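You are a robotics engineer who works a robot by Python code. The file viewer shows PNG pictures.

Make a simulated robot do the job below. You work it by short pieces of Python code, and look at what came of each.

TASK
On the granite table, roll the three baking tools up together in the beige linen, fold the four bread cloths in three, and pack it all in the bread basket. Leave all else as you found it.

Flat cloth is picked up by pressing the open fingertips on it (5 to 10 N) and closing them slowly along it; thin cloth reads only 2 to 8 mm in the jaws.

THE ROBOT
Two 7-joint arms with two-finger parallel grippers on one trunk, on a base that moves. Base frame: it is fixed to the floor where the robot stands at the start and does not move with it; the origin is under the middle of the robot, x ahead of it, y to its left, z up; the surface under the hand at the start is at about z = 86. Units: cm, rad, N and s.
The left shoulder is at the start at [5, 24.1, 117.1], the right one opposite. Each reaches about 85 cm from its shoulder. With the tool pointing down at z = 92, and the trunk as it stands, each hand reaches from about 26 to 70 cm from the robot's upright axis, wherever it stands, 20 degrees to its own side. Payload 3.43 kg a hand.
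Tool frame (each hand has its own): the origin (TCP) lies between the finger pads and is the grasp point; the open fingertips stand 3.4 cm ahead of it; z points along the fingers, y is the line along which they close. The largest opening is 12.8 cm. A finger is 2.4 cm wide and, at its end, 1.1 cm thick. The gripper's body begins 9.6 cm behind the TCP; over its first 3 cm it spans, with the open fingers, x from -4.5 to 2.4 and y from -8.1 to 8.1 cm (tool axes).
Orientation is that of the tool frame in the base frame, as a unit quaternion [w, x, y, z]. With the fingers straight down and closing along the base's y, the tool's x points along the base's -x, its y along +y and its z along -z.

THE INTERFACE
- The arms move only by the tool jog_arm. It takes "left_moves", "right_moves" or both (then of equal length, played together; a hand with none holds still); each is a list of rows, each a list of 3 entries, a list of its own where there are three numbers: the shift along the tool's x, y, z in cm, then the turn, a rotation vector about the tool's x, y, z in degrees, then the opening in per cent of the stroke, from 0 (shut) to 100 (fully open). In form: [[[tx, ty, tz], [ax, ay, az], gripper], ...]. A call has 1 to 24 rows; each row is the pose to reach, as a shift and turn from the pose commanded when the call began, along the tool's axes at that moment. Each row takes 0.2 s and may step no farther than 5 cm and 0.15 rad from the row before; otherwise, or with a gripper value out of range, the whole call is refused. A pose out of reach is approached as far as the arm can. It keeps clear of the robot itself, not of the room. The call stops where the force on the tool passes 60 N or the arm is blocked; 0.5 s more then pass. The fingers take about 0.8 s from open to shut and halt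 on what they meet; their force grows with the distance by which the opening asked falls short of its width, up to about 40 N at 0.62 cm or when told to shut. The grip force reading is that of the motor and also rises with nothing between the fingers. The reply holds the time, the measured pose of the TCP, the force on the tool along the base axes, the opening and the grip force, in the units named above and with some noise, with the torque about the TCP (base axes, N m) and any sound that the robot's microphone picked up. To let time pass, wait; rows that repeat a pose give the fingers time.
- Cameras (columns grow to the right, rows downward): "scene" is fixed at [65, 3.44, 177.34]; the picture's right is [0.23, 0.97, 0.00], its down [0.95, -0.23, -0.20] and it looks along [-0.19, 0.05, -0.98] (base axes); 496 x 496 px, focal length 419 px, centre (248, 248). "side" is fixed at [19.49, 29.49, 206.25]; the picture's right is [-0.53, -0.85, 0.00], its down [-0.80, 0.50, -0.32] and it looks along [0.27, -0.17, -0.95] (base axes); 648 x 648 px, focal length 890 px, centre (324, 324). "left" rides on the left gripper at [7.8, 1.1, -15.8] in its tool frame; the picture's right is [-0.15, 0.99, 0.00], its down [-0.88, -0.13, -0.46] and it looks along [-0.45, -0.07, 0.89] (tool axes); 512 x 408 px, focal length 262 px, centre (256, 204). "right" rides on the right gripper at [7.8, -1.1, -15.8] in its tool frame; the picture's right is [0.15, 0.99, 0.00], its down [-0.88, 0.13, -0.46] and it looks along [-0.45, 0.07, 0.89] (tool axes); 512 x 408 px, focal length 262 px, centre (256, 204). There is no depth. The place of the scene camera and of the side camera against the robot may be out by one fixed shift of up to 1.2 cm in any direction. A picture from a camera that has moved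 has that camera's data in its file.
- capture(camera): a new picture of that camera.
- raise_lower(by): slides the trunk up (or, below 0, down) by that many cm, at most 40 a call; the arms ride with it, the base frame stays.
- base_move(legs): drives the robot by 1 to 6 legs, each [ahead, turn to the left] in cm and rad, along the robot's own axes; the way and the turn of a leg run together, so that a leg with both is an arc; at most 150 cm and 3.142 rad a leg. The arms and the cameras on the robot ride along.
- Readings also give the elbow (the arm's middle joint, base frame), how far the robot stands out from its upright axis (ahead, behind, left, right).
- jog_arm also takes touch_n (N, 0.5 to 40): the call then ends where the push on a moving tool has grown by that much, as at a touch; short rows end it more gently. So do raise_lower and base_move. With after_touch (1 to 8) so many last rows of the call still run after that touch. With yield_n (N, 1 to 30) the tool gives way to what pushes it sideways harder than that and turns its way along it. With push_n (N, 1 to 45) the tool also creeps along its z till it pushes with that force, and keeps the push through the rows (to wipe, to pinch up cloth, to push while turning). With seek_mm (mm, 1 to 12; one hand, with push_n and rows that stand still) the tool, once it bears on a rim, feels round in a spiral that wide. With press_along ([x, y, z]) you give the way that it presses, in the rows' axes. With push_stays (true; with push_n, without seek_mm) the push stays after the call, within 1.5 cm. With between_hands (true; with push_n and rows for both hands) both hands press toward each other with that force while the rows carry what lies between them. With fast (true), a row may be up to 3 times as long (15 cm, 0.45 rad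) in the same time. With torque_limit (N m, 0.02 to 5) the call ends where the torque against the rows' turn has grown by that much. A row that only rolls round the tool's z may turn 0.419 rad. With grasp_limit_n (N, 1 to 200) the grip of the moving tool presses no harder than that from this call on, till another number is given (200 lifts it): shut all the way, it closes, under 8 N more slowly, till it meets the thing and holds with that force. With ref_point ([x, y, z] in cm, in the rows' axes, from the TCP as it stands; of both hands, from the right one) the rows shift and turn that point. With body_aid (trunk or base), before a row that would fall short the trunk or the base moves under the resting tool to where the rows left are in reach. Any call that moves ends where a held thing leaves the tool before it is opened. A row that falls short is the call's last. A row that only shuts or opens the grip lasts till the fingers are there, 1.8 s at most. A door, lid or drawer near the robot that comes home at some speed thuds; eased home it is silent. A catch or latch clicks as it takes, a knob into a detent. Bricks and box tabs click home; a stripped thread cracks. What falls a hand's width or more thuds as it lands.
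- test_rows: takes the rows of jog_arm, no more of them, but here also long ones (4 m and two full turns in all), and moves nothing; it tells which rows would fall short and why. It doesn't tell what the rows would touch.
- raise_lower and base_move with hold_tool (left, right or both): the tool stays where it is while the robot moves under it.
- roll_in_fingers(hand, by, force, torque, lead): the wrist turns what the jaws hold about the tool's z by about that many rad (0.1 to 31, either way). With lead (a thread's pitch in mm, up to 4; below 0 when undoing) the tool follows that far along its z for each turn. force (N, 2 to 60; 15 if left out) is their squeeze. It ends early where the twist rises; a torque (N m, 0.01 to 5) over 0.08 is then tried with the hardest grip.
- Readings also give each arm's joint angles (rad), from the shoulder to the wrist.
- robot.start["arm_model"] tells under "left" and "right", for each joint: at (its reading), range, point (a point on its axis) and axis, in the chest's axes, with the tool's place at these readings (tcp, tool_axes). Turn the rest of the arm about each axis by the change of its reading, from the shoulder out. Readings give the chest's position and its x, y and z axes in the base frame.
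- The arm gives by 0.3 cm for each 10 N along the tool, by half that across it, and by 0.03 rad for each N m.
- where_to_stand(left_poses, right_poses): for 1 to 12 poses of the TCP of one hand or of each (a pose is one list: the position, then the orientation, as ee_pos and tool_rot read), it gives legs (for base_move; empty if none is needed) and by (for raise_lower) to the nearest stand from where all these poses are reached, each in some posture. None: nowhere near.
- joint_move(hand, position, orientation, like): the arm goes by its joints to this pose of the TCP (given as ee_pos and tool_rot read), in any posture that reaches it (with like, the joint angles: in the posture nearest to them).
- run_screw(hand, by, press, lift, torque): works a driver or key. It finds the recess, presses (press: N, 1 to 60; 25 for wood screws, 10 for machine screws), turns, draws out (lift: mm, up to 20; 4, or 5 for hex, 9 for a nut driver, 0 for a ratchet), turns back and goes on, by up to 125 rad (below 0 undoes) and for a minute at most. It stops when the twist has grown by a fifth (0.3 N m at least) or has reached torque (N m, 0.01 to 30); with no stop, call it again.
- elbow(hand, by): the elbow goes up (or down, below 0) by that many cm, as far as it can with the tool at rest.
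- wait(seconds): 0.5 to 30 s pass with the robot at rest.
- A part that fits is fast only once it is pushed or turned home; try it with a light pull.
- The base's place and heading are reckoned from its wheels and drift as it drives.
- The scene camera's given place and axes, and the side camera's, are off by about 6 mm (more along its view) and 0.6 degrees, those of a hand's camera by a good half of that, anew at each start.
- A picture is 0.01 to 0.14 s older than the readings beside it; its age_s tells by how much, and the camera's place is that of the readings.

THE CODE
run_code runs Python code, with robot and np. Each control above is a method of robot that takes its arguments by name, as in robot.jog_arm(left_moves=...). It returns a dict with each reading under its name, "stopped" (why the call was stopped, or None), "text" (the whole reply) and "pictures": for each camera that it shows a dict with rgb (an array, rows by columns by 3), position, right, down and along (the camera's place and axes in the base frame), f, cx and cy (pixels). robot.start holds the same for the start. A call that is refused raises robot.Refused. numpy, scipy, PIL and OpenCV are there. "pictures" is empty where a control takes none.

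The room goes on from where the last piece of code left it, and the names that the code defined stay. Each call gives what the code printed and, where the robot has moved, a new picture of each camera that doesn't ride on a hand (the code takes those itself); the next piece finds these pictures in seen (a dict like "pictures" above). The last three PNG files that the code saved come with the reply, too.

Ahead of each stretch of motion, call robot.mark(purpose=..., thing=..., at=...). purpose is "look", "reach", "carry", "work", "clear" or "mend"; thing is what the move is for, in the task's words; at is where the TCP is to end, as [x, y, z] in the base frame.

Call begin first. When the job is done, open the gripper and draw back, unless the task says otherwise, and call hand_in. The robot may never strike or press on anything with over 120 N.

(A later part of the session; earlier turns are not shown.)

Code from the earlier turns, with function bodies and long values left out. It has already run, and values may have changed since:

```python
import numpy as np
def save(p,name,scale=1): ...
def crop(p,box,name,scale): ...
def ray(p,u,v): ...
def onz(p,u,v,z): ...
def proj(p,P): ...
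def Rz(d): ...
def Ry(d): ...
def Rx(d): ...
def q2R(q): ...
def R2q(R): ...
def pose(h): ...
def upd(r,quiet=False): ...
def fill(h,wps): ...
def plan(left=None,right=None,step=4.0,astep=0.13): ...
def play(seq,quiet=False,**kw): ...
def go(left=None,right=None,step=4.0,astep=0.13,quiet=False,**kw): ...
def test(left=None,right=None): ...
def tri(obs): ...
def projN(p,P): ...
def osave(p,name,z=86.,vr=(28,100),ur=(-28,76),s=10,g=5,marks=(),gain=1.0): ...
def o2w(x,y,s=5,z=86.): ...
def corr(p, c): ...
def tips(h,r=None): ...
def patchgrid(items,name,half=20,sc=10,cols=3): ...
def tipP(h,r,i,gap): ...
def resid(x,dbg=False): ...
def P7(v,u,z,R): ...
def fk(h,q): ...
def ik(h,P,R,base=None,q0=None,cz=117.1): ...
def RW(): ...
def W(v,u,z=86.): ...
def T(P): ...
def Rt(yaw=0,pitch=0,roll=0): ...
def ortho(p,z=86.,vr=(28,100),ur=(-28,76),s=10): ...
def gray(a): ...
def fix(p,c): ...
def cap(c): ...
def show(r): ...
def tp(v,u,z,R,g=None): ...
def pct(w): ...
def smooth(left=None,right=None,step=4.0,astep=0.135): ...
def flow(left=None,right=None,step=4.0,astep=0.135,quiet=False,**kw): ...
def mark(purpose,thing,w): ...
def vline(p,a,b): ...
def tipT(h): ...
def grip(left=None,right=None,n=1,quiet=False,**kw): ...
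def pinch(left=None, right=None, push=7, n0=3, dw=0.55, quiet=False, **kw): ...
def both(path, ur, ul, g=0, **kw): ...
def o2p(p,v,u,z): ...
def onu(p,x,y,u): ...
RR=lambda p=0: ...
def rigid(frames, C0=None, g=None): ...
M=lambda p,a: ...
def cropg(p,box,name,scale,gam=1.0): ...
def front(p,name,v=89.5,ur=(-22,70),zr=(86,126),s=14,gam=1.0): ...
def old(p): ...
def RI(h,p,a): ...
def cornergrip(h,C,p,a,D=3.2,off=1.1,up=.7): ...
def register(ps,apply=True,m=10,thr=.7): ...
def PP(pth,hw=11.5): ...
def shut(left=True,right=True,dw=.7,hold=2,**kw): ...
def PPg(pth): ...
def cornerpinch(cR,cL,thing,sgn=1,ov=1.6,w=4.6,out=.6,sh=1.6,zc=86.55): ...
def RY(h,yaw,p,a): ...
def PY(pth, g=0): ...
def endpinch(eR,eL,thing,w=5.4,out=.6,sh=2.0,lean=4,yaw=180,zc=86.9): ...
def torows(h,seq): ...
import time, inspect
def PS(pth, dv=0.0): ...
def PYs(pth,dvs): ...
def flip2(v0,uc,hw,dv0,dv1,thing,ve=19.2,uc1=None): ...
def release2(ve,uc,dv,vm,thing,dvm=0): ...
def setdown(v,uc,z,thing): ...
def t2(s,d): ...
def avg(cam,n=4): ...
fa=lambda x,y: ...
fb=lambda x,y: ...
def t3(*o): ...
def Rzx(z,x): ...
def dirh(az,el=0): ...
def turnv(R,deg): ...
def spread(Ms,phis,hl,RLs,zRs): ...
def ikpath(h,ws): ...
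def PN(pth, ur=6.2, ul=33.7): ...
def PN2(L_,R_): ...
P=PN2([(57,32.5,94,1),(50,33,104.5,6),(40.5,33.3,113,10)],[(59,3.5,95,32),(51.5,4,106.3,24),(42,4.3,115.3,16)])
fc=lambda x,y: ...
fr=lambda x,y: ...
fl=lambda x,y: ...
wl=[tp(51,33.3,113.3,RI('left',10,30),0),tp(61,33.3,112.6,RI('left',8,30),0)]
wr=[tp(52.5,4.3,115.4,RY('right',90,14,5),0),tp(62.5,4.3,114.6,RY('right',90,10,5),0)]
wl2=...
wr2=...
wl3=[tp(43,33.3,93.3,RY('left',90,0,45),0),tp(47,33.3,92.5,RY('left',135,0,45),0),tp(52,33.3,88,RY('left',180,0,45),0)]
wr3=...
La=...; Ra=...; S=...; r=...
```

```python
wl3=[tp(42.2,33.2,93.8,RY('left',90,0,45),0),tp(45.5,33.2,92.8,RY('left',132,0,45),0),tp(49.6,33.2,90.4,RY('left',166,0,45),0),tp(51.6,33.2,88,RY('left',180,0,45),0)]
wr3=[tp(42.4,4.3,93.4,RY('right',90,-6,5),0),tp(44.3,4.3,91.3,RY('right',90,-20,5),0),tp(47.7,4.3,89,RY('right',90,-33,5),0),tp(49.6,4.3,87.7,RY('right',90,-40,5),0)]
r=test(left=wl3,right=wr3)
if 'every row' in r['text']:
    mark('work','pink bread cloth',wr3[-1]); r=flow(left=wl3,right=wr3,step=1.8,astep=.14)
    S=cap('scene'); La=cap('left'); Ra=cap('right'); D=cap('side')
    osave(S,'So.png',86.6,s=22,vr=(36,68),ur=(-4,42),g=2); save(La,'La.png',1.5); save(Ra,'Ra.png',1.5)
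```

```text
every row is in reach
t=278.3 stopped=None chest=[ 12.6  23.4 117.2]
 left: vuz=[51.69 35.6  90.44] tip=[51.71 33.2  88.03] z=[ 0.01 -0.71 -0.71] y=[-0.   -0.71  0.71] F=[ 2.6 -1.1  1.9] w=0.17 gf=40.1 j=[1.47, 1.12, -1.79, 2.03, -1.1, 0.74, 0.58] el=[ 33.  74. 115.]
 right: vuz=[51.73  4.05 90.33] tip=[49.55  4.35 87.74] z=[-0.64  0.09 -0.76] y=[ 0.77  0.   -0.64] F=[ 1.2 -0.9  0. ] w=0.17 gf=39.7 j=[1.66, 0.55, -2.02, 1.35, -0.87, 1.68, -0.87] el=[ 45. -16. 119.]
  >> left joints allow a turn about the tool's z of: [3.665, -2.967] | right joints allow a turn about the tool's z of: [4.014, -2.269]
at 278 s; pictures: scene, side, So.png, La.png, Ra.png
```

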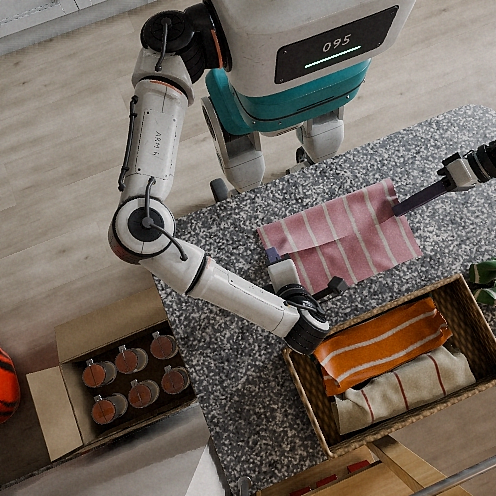

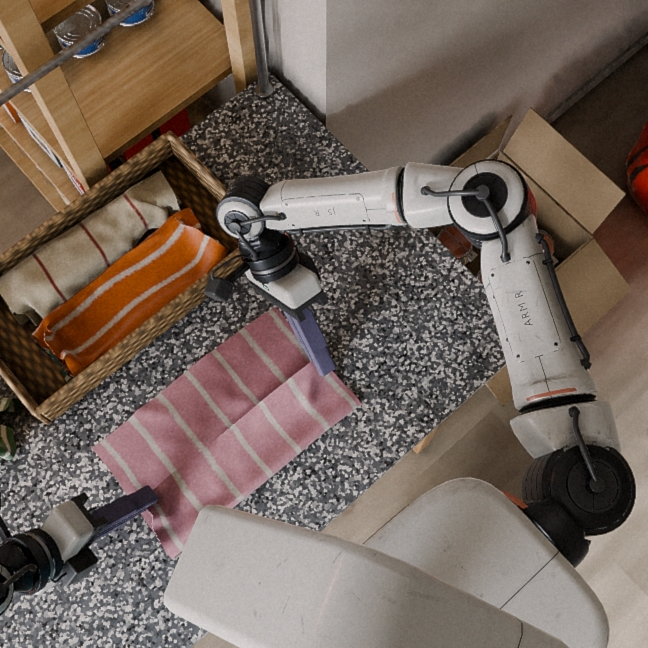

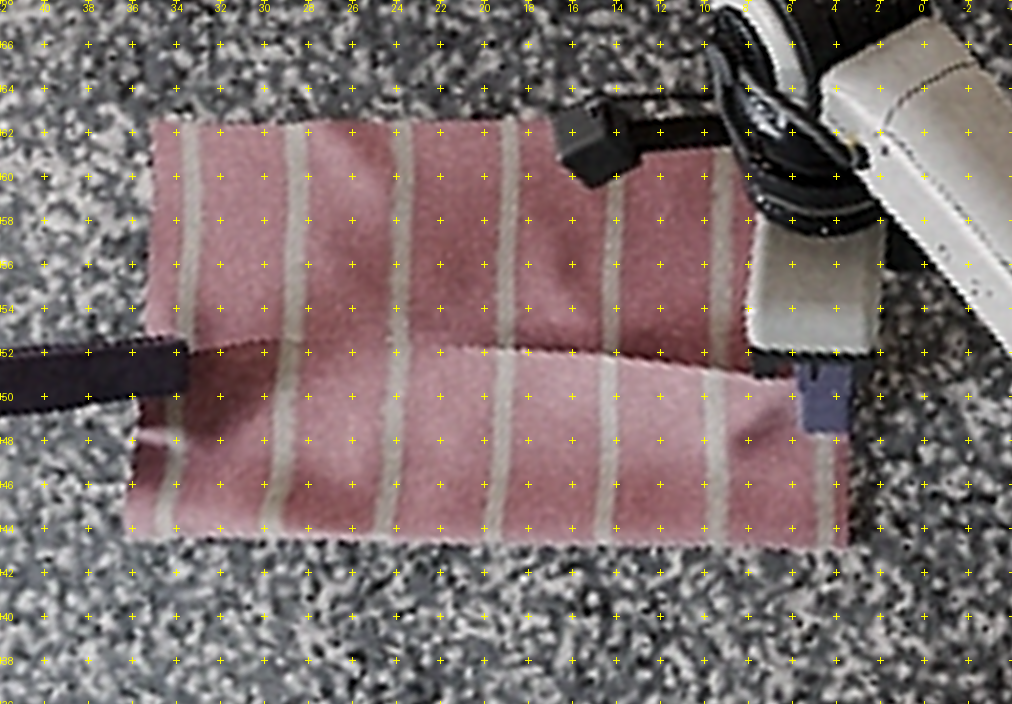

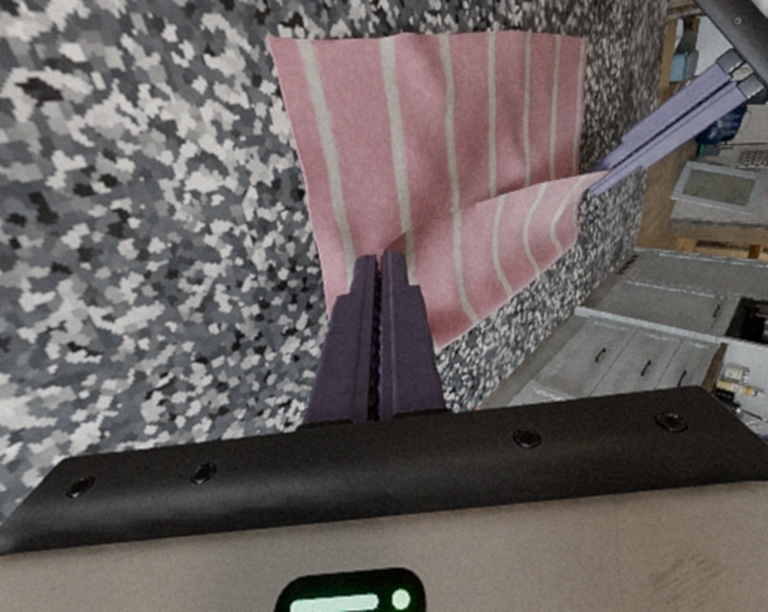

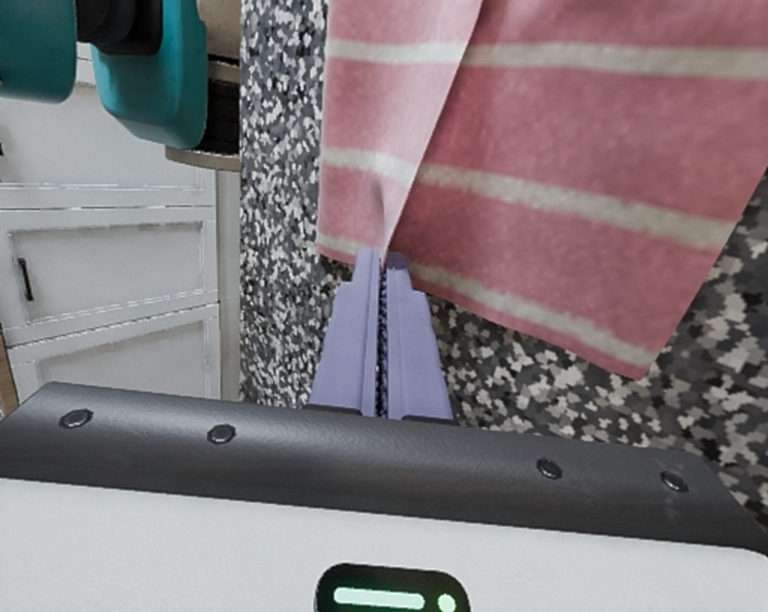

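```python
RLa=RY('left',180,0,45); RRa=RY('right',90,-40,5)
seq=dict(left=[tp(52.1,33.3,88.0,RLa,0),tp(52.1,33.4,88.3,RLa,pct(1.4)),tp(52.1,33.6,88.6,RLa,pct(2.6)),tp(52.1,33.9,88.7,RLa,pct(2.6))],
         right=[tp(50,4.3,87.7,RRa,0),tp(50.1,4.3,88.0,RRa,pct(1.3)),tp(50.3,4.2,88.3,RRa,pct(2.2)),tp(50.6,4.0,88.4,RRa,pct(2.2))])
wl=[tp(52.1,36.8,89.7,RY('left',180,0,42),pct(2.8)),tp(56.5,37,92.5,RY('left',180,0,22),pct(4)),tp(61.5,33.8,91,RY('left',180,0,2),pct(4.6))]
wr=[tp(53.6,2.4,89.6,RY('right',92,-38,5),pct(2.4)),tp(57.5,2.5,92.5,RY('right',130,-18,4),pct(3.8)),tp(61.3,4.8,91,RY('right',180,0,2),pct(4.6))]
r=test(left=wl,right=wr)
if 'every row' in r['text']:
    mark('clear','pink bread cloth',wr[-1]); play(seq,quiet=True); r=flow(left=wl,right=wr,step=[1.4,2.5,2.5],astep=.14)
    S=cap('scene'); La=cap('left'); Ra=cap('right'); D=cap('side')
    osave(D,'Do.png',86.5,s=20,vr=(38,68),ur=(-4,42),g=2); osave(La,'Lo.png',86.2,s=20,vr=(38,68),ur=(-4,42),g=2); osave(Ra,'Ro.png',86.2,s=20,vr=(38,68),ur=(-4,42),g=2)
```

```text
every row is in reach
t=283.0 stopped=None chest=[ 12.6  23.4 117.2]
 left: vuz=[61.45 33.87 94.35] tip=[61.44 33.76 90.95] z=[-0.   -0.03 -1.  ] y=[-0.   -1.    0.03] F=[ 1.8  0.2 -0.4] w=4.7 gf=0.0 j=[1.83, 0.46, -1.9, 1.58, -1.32, 1.33, 1.06] el=[ 46.  59. 124.]
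 right: vuz=[61.3   4.74 94.32] tip=[61.27  4.87 90.92] z=[-0.01  0.04 -1.  ] y=[ 0.   -1.   -0.04] F=[ 0.6 -1.4 -0.2] w=4.67 gf=0.1 j=[2.03, 0.59, -2.19, 1.66, -1.17, 1.18, 0.86] el=[ 42. -17. 128.]
  >> left joints allow a turn about the tool's z of: [4.014, -2.269] | right joints allow a turn about the tool's z of: [2.269, -3.84]
at 283 s; pictures: scene, side, Do.png, Lo.png, Ro.png
```

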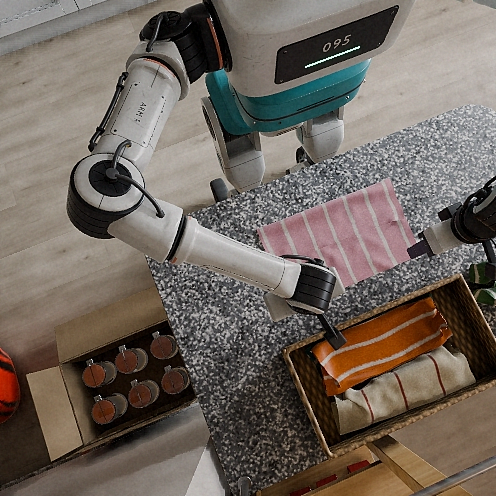

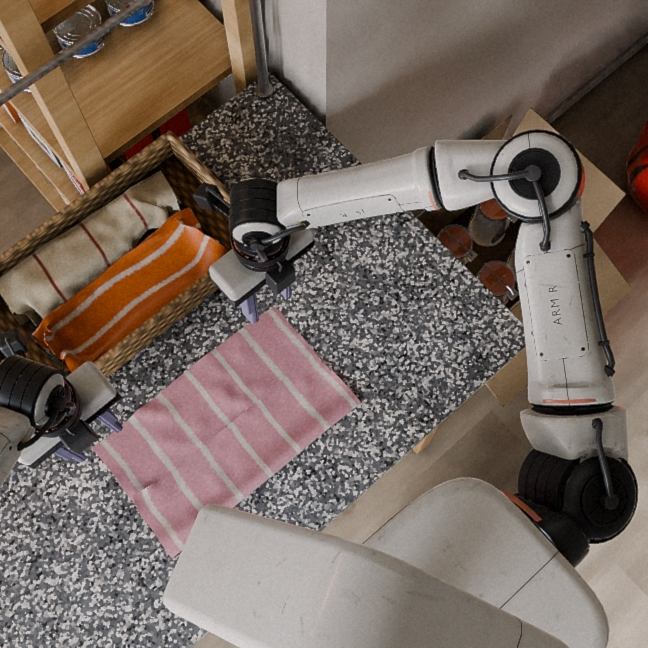

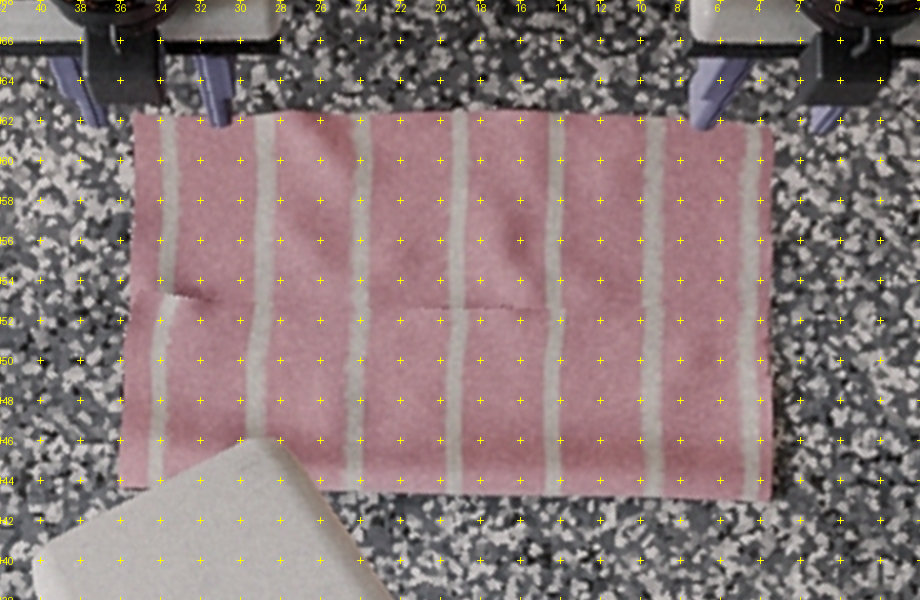

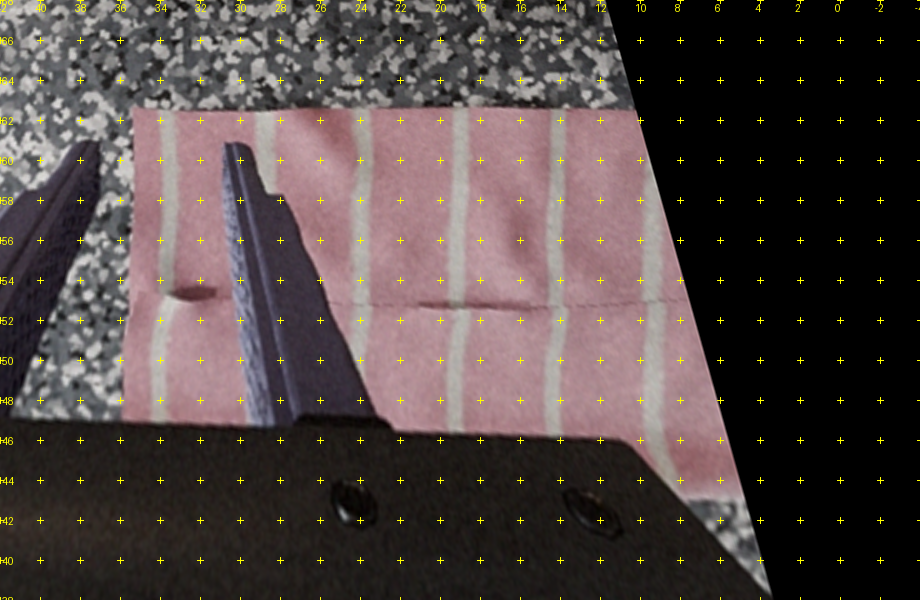

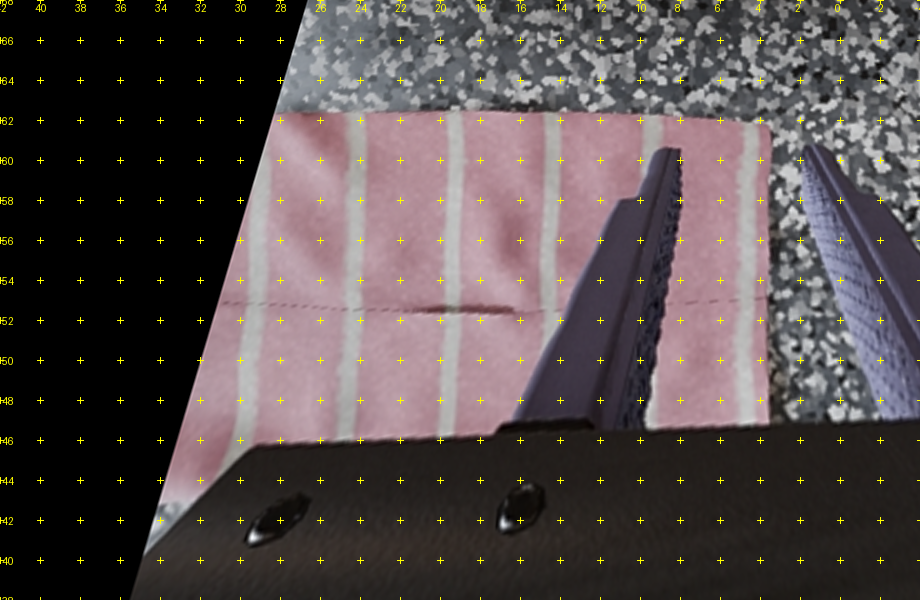

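```python
def cornerpinch2(cR,cL,thing,sgn=-1,yaw=180,ov=1.6,w=4.6,out=.6,sh=1.6,zc=86.55):
    g=pct(w); vr=cR[0]+sgn*(ov-1.2); vl=cL[0]+sgn*(ov-1.2); ur=cR[1]-out+w/2; ul=cL[1]+out-w/2
    Rr,Rl=RY('right',yaw,0,0),RY('left',yaw,0,0)
    wr=tp(vr,ur,zc,Rr,g); wl=tp(vl,ul,zc,Rl,g); mark('reach',thing,wr)
    flow(right=[tp(vr,ur,zc+1.8,Rr,g),wr],left=[tp(vl,ul,zc+1.8,Rl,g),wl],step=[3,1.3],quiet=True)
    mark('work',thing,tp(vr,ur+sh,86.1,Rr))
    return pinch(left=(0,-sh),right=(0,sh),push=9)
r=cornerpinch2((61.8,3.4),(62.5,35.3),'pink bread cloth')
La=cap('left'); Ra=cap('right'); save(La,'La.png',1.5); save(Ra,'Ra.png',1.5)
```

```text
t=287.0 stopped=None chest=[ 12.5  23.4 117.1]
 left: vuz=[62.17 31.97 89.59] tip=[62.19 31.96 86.19] z=[ 0.01 -0.   -1.  ] y=[ 0. -1.  0.] F=[2.1 1.  9.3] w=0.26 gf=16.4 j=[1.74, 0.37, -1.94, 1.51, -1.4, 1.27, 1.09] el=[ 47.  57. 121.]
 right: vuz=[61.44  6.66 89.55] tip=[61.44  6.64 86.15] z=[ 0. -0. -1.] y=[-0. -1.  0.] F=[ 0.6 -1.3  8.7] w=0.35 gf=4.3 j=[1.9, 0.52, -2.16, 1.63, -1.29, 1.15, 0.97] el=[ 44. -15. 125.]
  >> left joints allow a turn about the tool's z of: [4.014, -1.92] | right joints allow a turn about the tool's z of: [2.094, -4.014]
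at 287 s; pictures: scene, side, La.png, Ra.png
```

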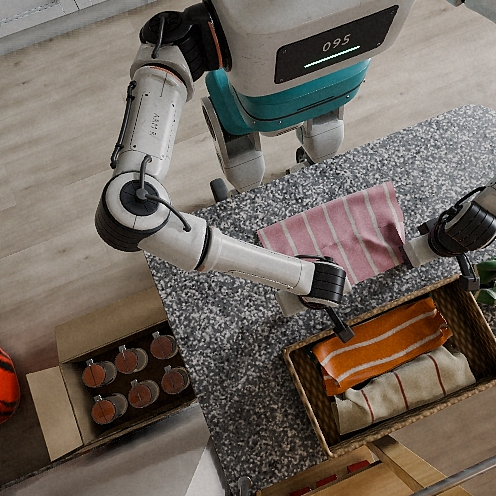

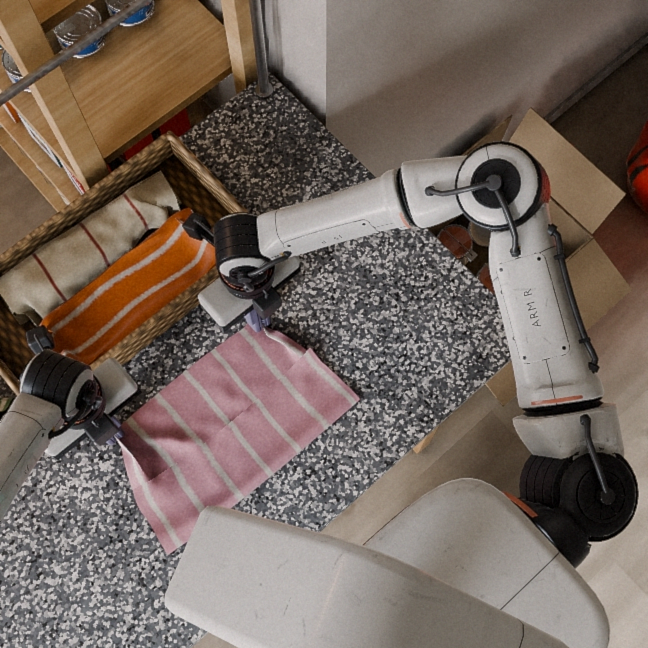

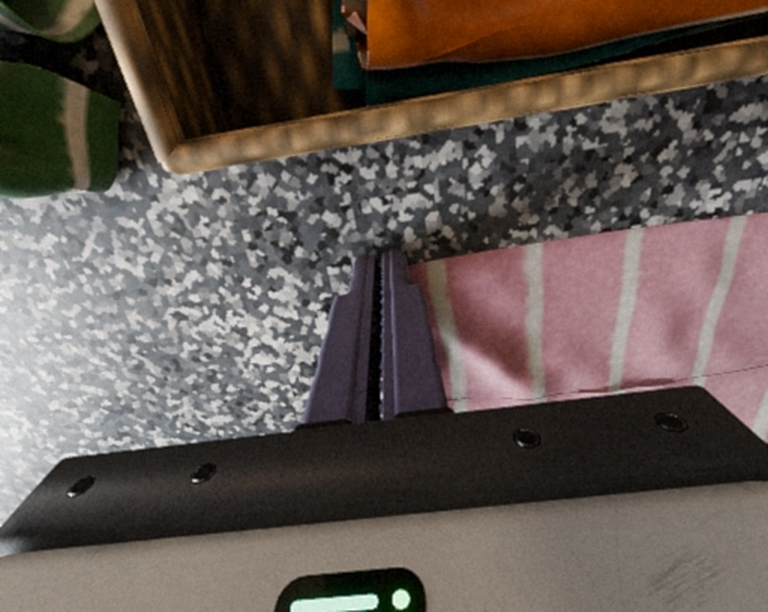

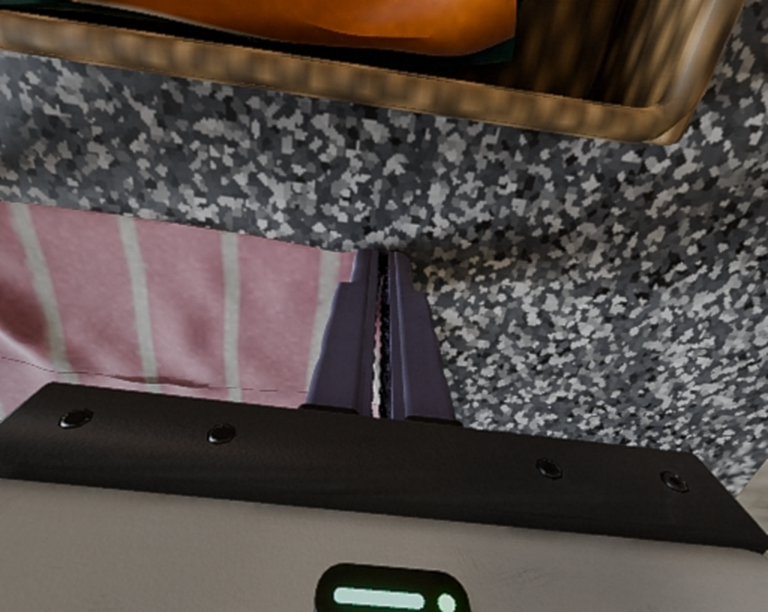

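```python
def flip2b(v0,uc,hw,dv0,dv1,thing,ve=17.1,uc1=None):
    uc1=uc if uc1 is None else uc1; k=ve/19.2; H=lambda z:86.1+(z-86.1)*k
    pth=[(v0-1.6,uc,hw,88.5,172,0,12),(v0-4.5*k,uc,hw,H(91.8),140,0,32),(v0-8.9*k,(uc+uc1)/2,hw,H(93.6),90,0,45),(v0-13.4*k,uc1,hw,H(93.3),50,0,45),(v0-17.2*k,uc1,hw,H(90.9),15,0,45),(v0-ve,uc1,hw,88.1,0,0,45)]
    P=PYs(pth,np.linspace(dv0,dv1,7)[1:]); r=test(**P)
    if 'every row' in r['text']:
        mark('work',thing,P['right'][-1]); return flow(**P,step=2,astep=.14)
r=flip2b(62.2,19.3,12.7,-.7,0,'pink bread cloth',ve=17.0,uc1=19.6)
La,Ra=cap('left'),cap('right'); save(La,'La.png',1.5); save(Ra,'Ra.png',1.5)
S=cap('scene'); osave(S,'a.png',87.3,s=22,vr=(38,62),ur=(-2,42),g=2)
```

```text
every row is in reach
t=293.4 stopped=None chest=[ 12.6  23.4 117.1]
 left: vuz=[45.21 34.81 90.55] tip=[45.2  32.43 88.13] z=[-0.   -0.7  -0.71] y=[-0.    0.71 -0.7 ] F=[4.2 0.4 1.4] w=0.26 gf=16.0 j=[1.14, 1.24, -1.47, 2.26, -1.36, 0.79, -2.34] el=[ 29.  76. 112.]
 right: vuz=[45.17  4.39 90.49] tip=[45.15  6.79 88.07] z=[-0.01  0.7  -0.71] y=[0.01 0.71 0.7 ] F=[ 0.8 -1.  -0.9] w=0.17 gf=40.0 j=[1.32, 1.43, -1.67, 2.19, -1.08, 0.85, -2.72] el=[ 23. -31. 115.]
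  >> left joints allow a turn about the tool's z of: [0.698, -5.411] | right joints allow a turn about the tool's z of: [5.76, -0.175]
at 293 s; pictures: scene, side, La.png, Ra.png, a.png
```

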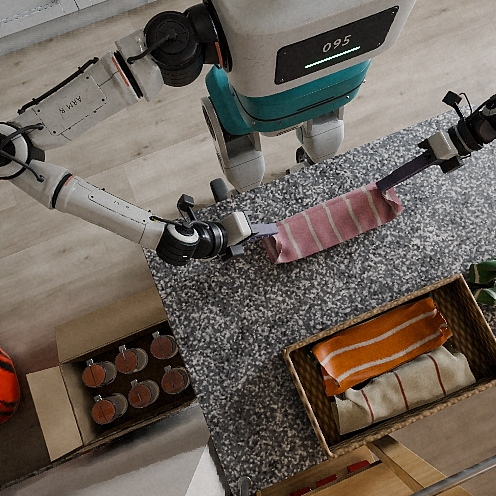

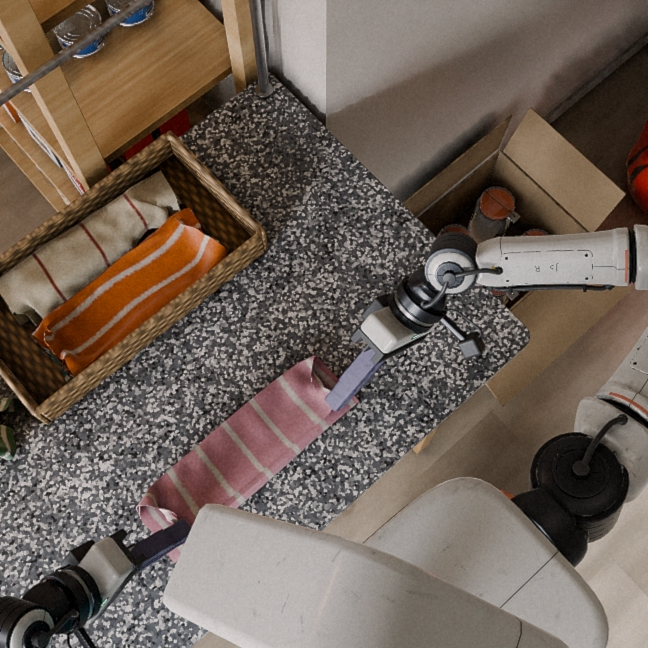

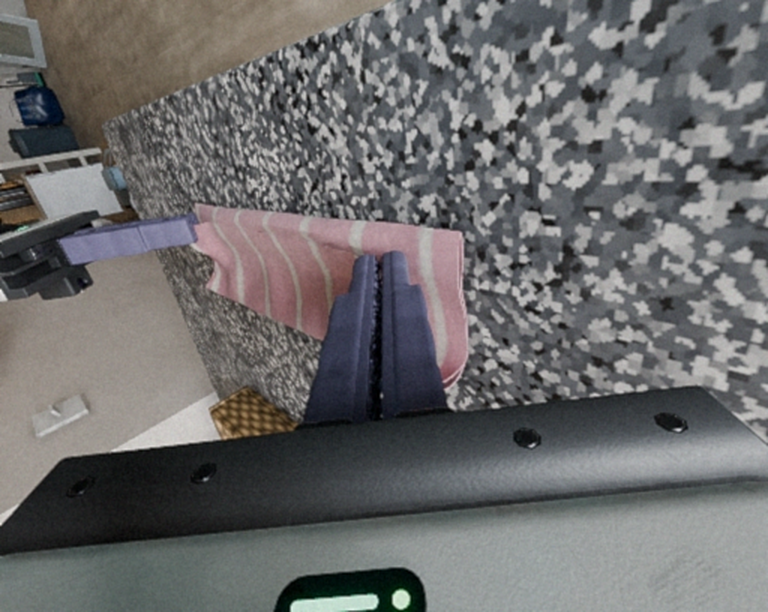

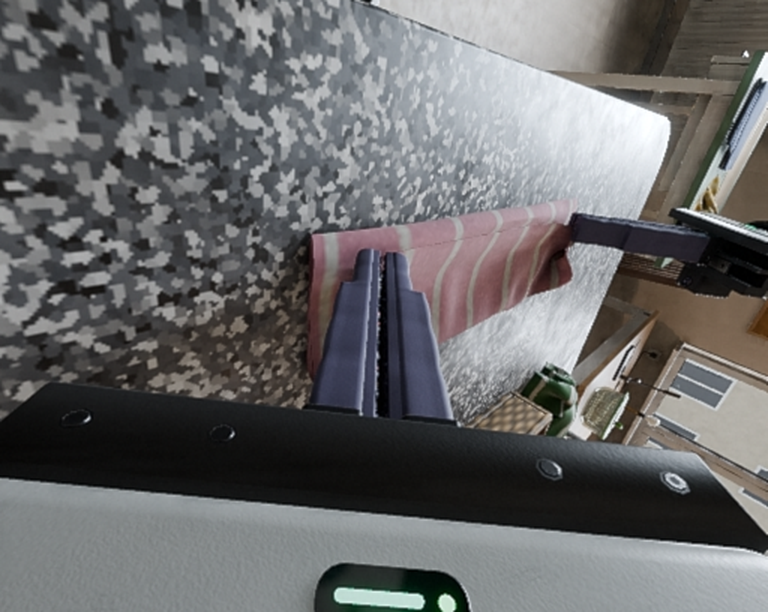

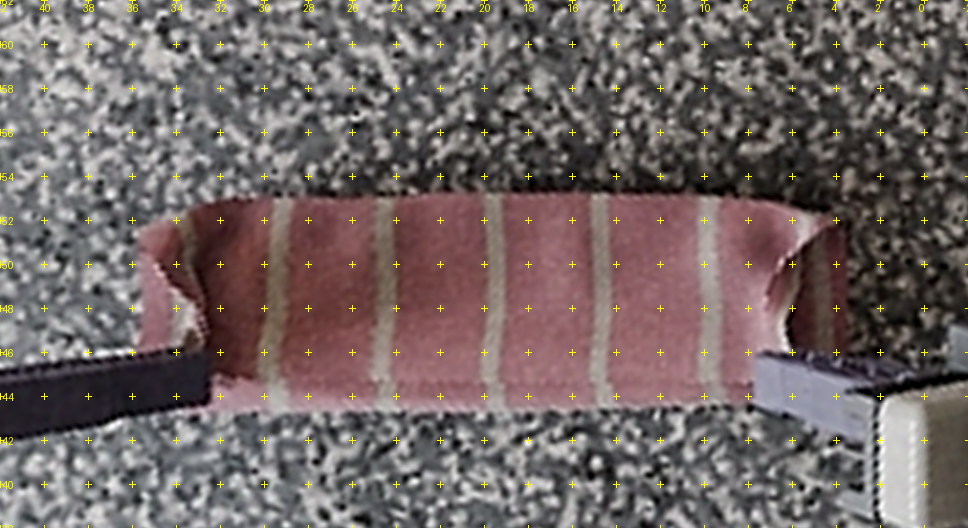

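```python
def release2b(ve,uc,hw,vm,thing,yaw=0):
    P=PY([(ve,uc,hw+.1,88.1,yaw,0,45,0),(ve,uc,hw+.2,88.4,yaw,0,45,1.6),(ve,uc,hw+.4,88.7,yaw,0,45,2.8),(ve,uc,hw+.7,88.8,yaw,0,45,2.8)])
    Q=PY([(ve+.1,uc,hw+3.4,89.7,yaw,0,42,2.8),((ve+vm)/2,uc,hw+4.2,92.5,yaw,0,25,4),(vm,uc,hw+1.8,92,yaw,0,5,5.4)])
    mark('clear',thing,Q['right'][-1]); play(P,quiet=True); return flow(**Q,step=[1.4,2.5,3],astep=.14)
r=release2b(45.1,19.6,12.8,48.3,'pink bread cloth')
La,Ra=cap('left'),cap('right'); S=cap('scene')
osave(S,'a.png',87.0,s=22,vr=(38,60),ur=(-2,42),g=2); osave(La,'Lo.png',86.6,s=22,vr=(38,60),ur=(-2,42),g=2); osave(Ra,'Ro.png',86.6,s=22,vr=(38,60),ur=(-2,42),g=2)
```

```text
t=296.5 stopped=None chest=[ 12.6  23.4 116.9]
 left: vuz=[48.3  34.53 95.35] tip=[48.32 34.25 91.96] z=[ 0.01 -0.08 -1.  ] y=[-0.    1.   -0.08] F=[0.1 0.2 1.3] w=5.45 gf=0.0 j=[1.59, 0.71, -1.52, 2.15, -1.52, 1.53, -1.69] el=[ 43.  66. 118.]
 right: vuz=[48.33  4.64 95.35] tip=[48.33  4.92 91.96] z=[ 0.    0.08 -1.  ] y=[0.   1.   0.08] F=[ 1.1 -1.6  0.4] w=5.42 gf=0.0 j=[1.71, 0.96, -1.66, 2.21, -1.46, 1.47, -1.9] el=[ 37. -25. 119.]
  >> left joints allow a turn about the tool's z of: [1.222, -4.712] | right joints allow a turn about the tool's z of: [4.887, -1.047]
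at 296 s; pictures: scene, side, a.png, Lo.png, Ro.png
```

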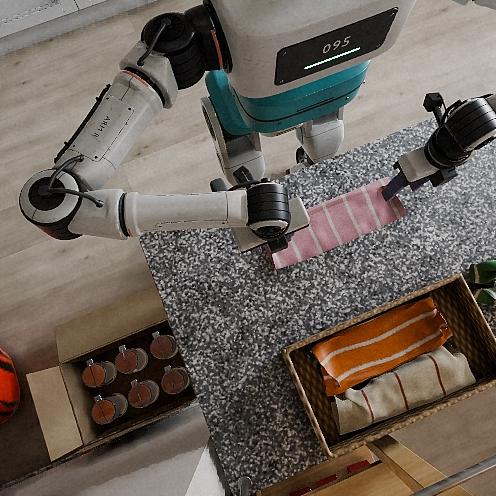

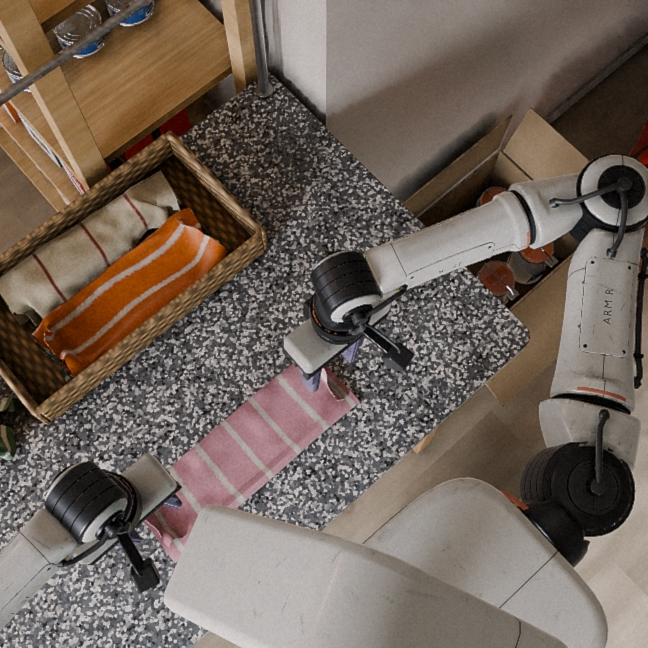

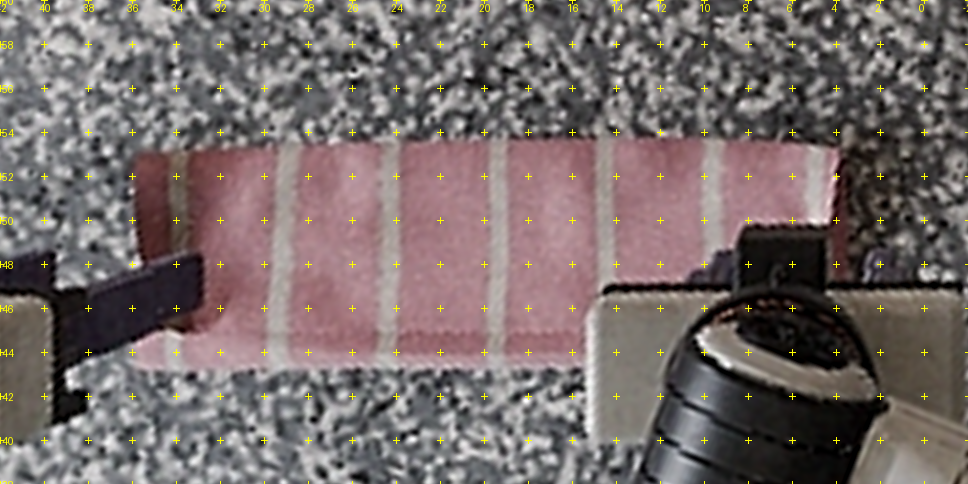

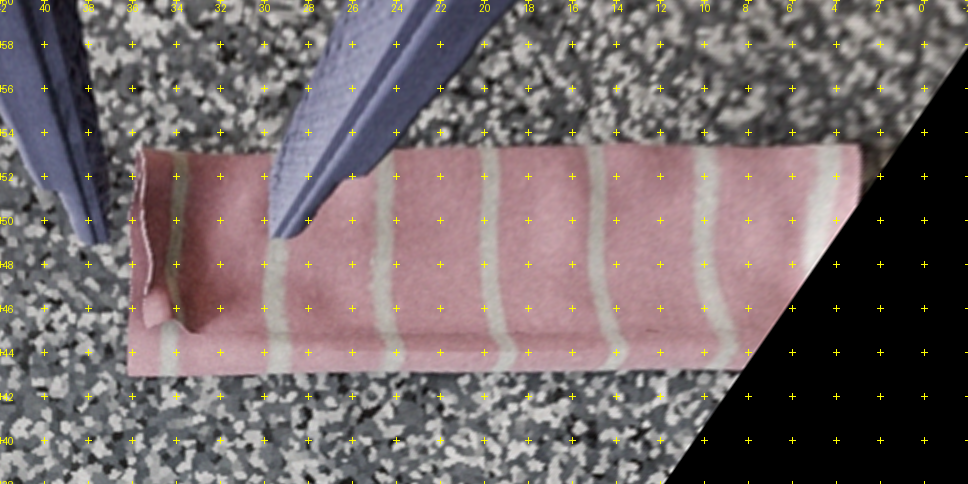

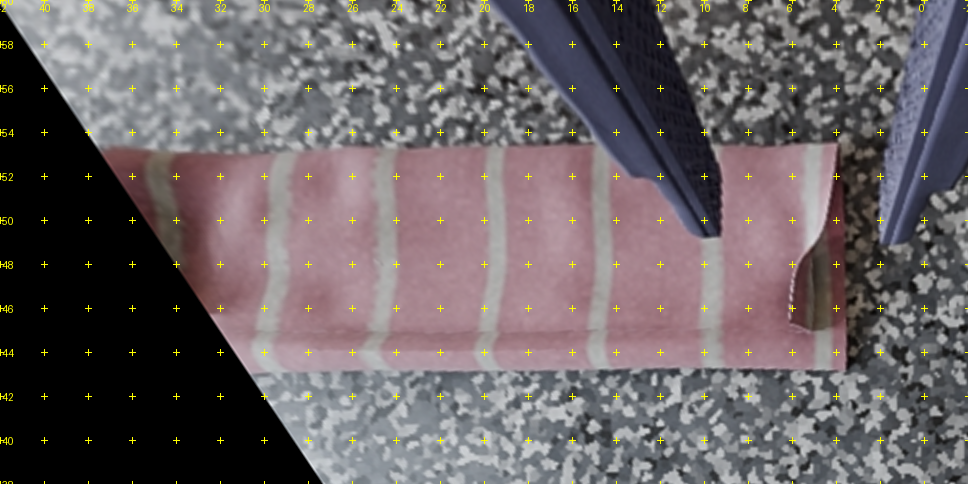

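```python
r=endpinch((48.3,3.6),(48.3,36.0),'pink bread cloth',yaw=0)
La,Ra=cap('left'),cap('right'); save(La,'La.png',1.5); save(Ra,'Ra.png',1.5)
P=PY([(48.3,19.7,11.9,88.6,0,0,6),(51,19.3,12.1,94,0,2,12),(61,18.6,12.2,97.8,0,4,12),(73,18.2,12.3,98,0,7,11),(75.8,18.1,12.4,94.5,0,6,10),(75.8,18.1,12.4,90,0,6,8)]); r=test(**P)
```

```text
t=301.3 stopped=None chest=[ 12.6  23.4 116.9]
 left: vuz=[48.33 31.96 89.61] tip=[48.31 31.69 86.22] z=[-0.01 -0.08 -1.  ] y=[-0.    1.   -0.08] F=[ 2.4 -0.7  9.7] w=0.23 gf=39.7 j=[1.48, 0.61, -1.6, 2.1, -1.67, 1.46, -1.65] el=[ 44.  64. 114.]
 right: vuz=[48.31  7.67 89.58] tip=[48.32  7.93 86.19] z=[ 0.    0.08 -1.  ] y=[-0.    1.    0.08] F=[ 0.2 -3.6  8. ] w=0.38 gf=39.9 j=[1.58, 0.84, -1.71, 2.18, -1.63, 1.38, -1.8] el=[ 40. -23. 117.]
  >> left joints allow a turn about the tool's z of: [1.222, -4.712] | right joints allow a turn about the tool's z of: [4.712, -1.047]
every row is in reach
at 301 s; pictures: scene, side, La.png, Ra.png
```

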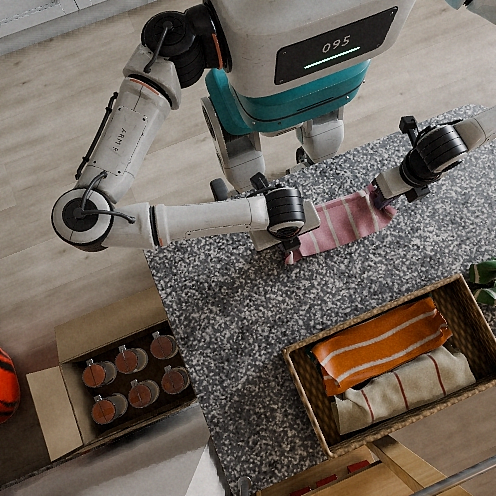

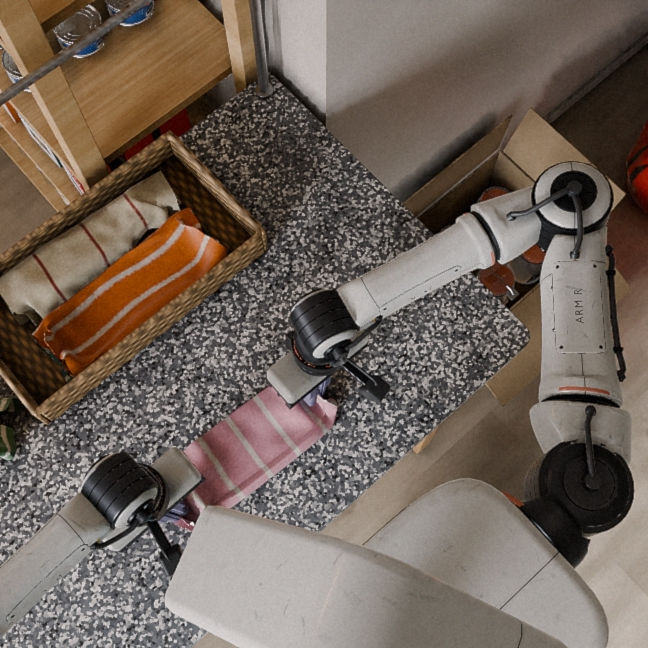

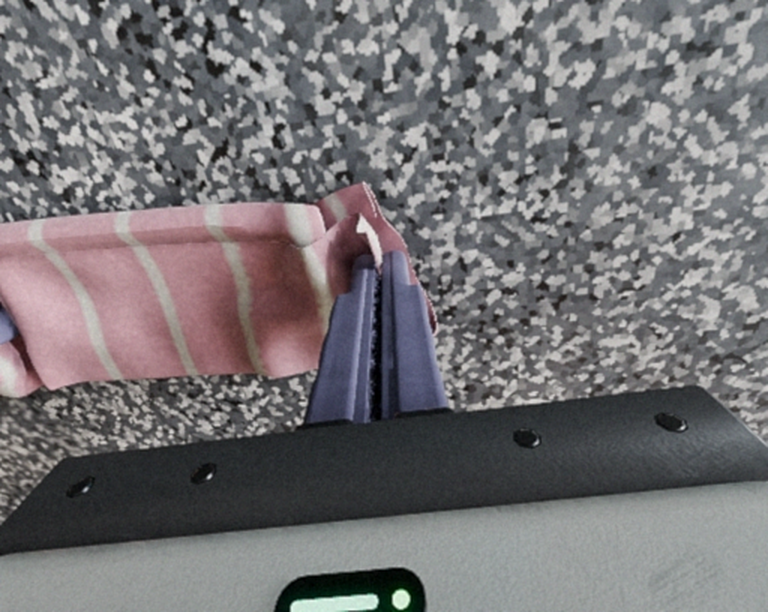

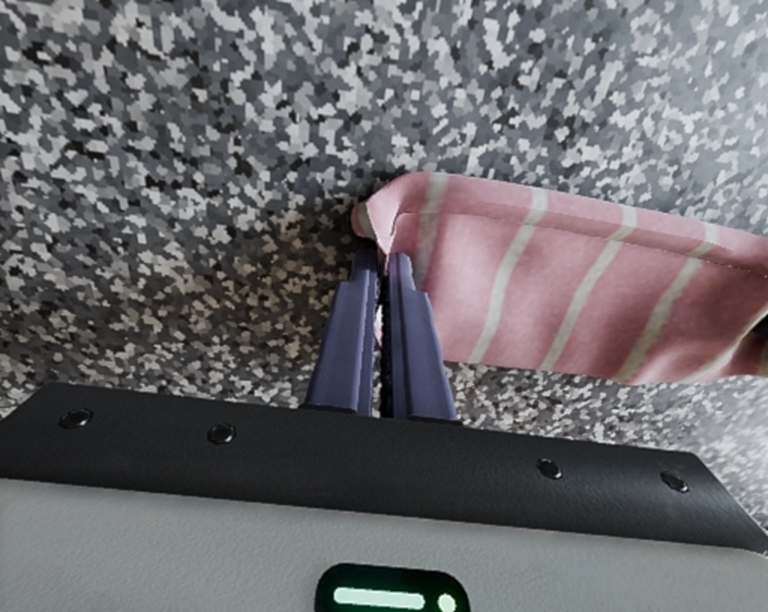

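```python
P=PY([(48.3,19.7,11.9,88.6,0,0,6),(51,19.3,12.1,94,0,2,12)])
mark('carry','pink bread cloth',tp(75.8,5.7,90,RY('right',0,6,8))); r=flow(**P,step=[1.2,2.0])
La,Ra=cap('left'),cap('right'); save(La,'La.png',2); save(Ra,'Ra.png',2); S=cap('scene'); crop(S,(240,140,460,300),'S.png',4.5)
```

```text
t=303.1 stopped=None chest=[ 12.6  23.4 116.9]
 left: vuz=[50.84 32.12 97.12] tip=[50.97 31.42 93.79] z=[ 0.04 -0.2  -0.98] y=[ 0.01  0.98 -0.2 ] F=[ 1.7  0.1 -1.8] w=0.23 gf=40.0 j=[1.56, 0.7, -1.45, 2.09, -1.52, 1.47, -1.75] el=[ 43.  66. 117.]
 right: vuz=[50.93  6.5  97.04] tip=[51.04  7.19 93.71] z=[ 0.03  0.2  -0.98] y=[-0.01  0.98  0.2 ] F=[ 0.5 -0.6  0.1] w=0.38 gf=40.2 j=[1.66, 0.96, -1.56, 2.14, -1.43, 1.41, -1.97] el=[ 37. -25. 119.]
  >> left joints allow a turn about the tool's z of: [1.222, -4.712] | right joints allow a turn about the tool's z of: [5.061, -1.047]
at 303 s; pictures: scene, side, La.png, Ra.png, S.png
```

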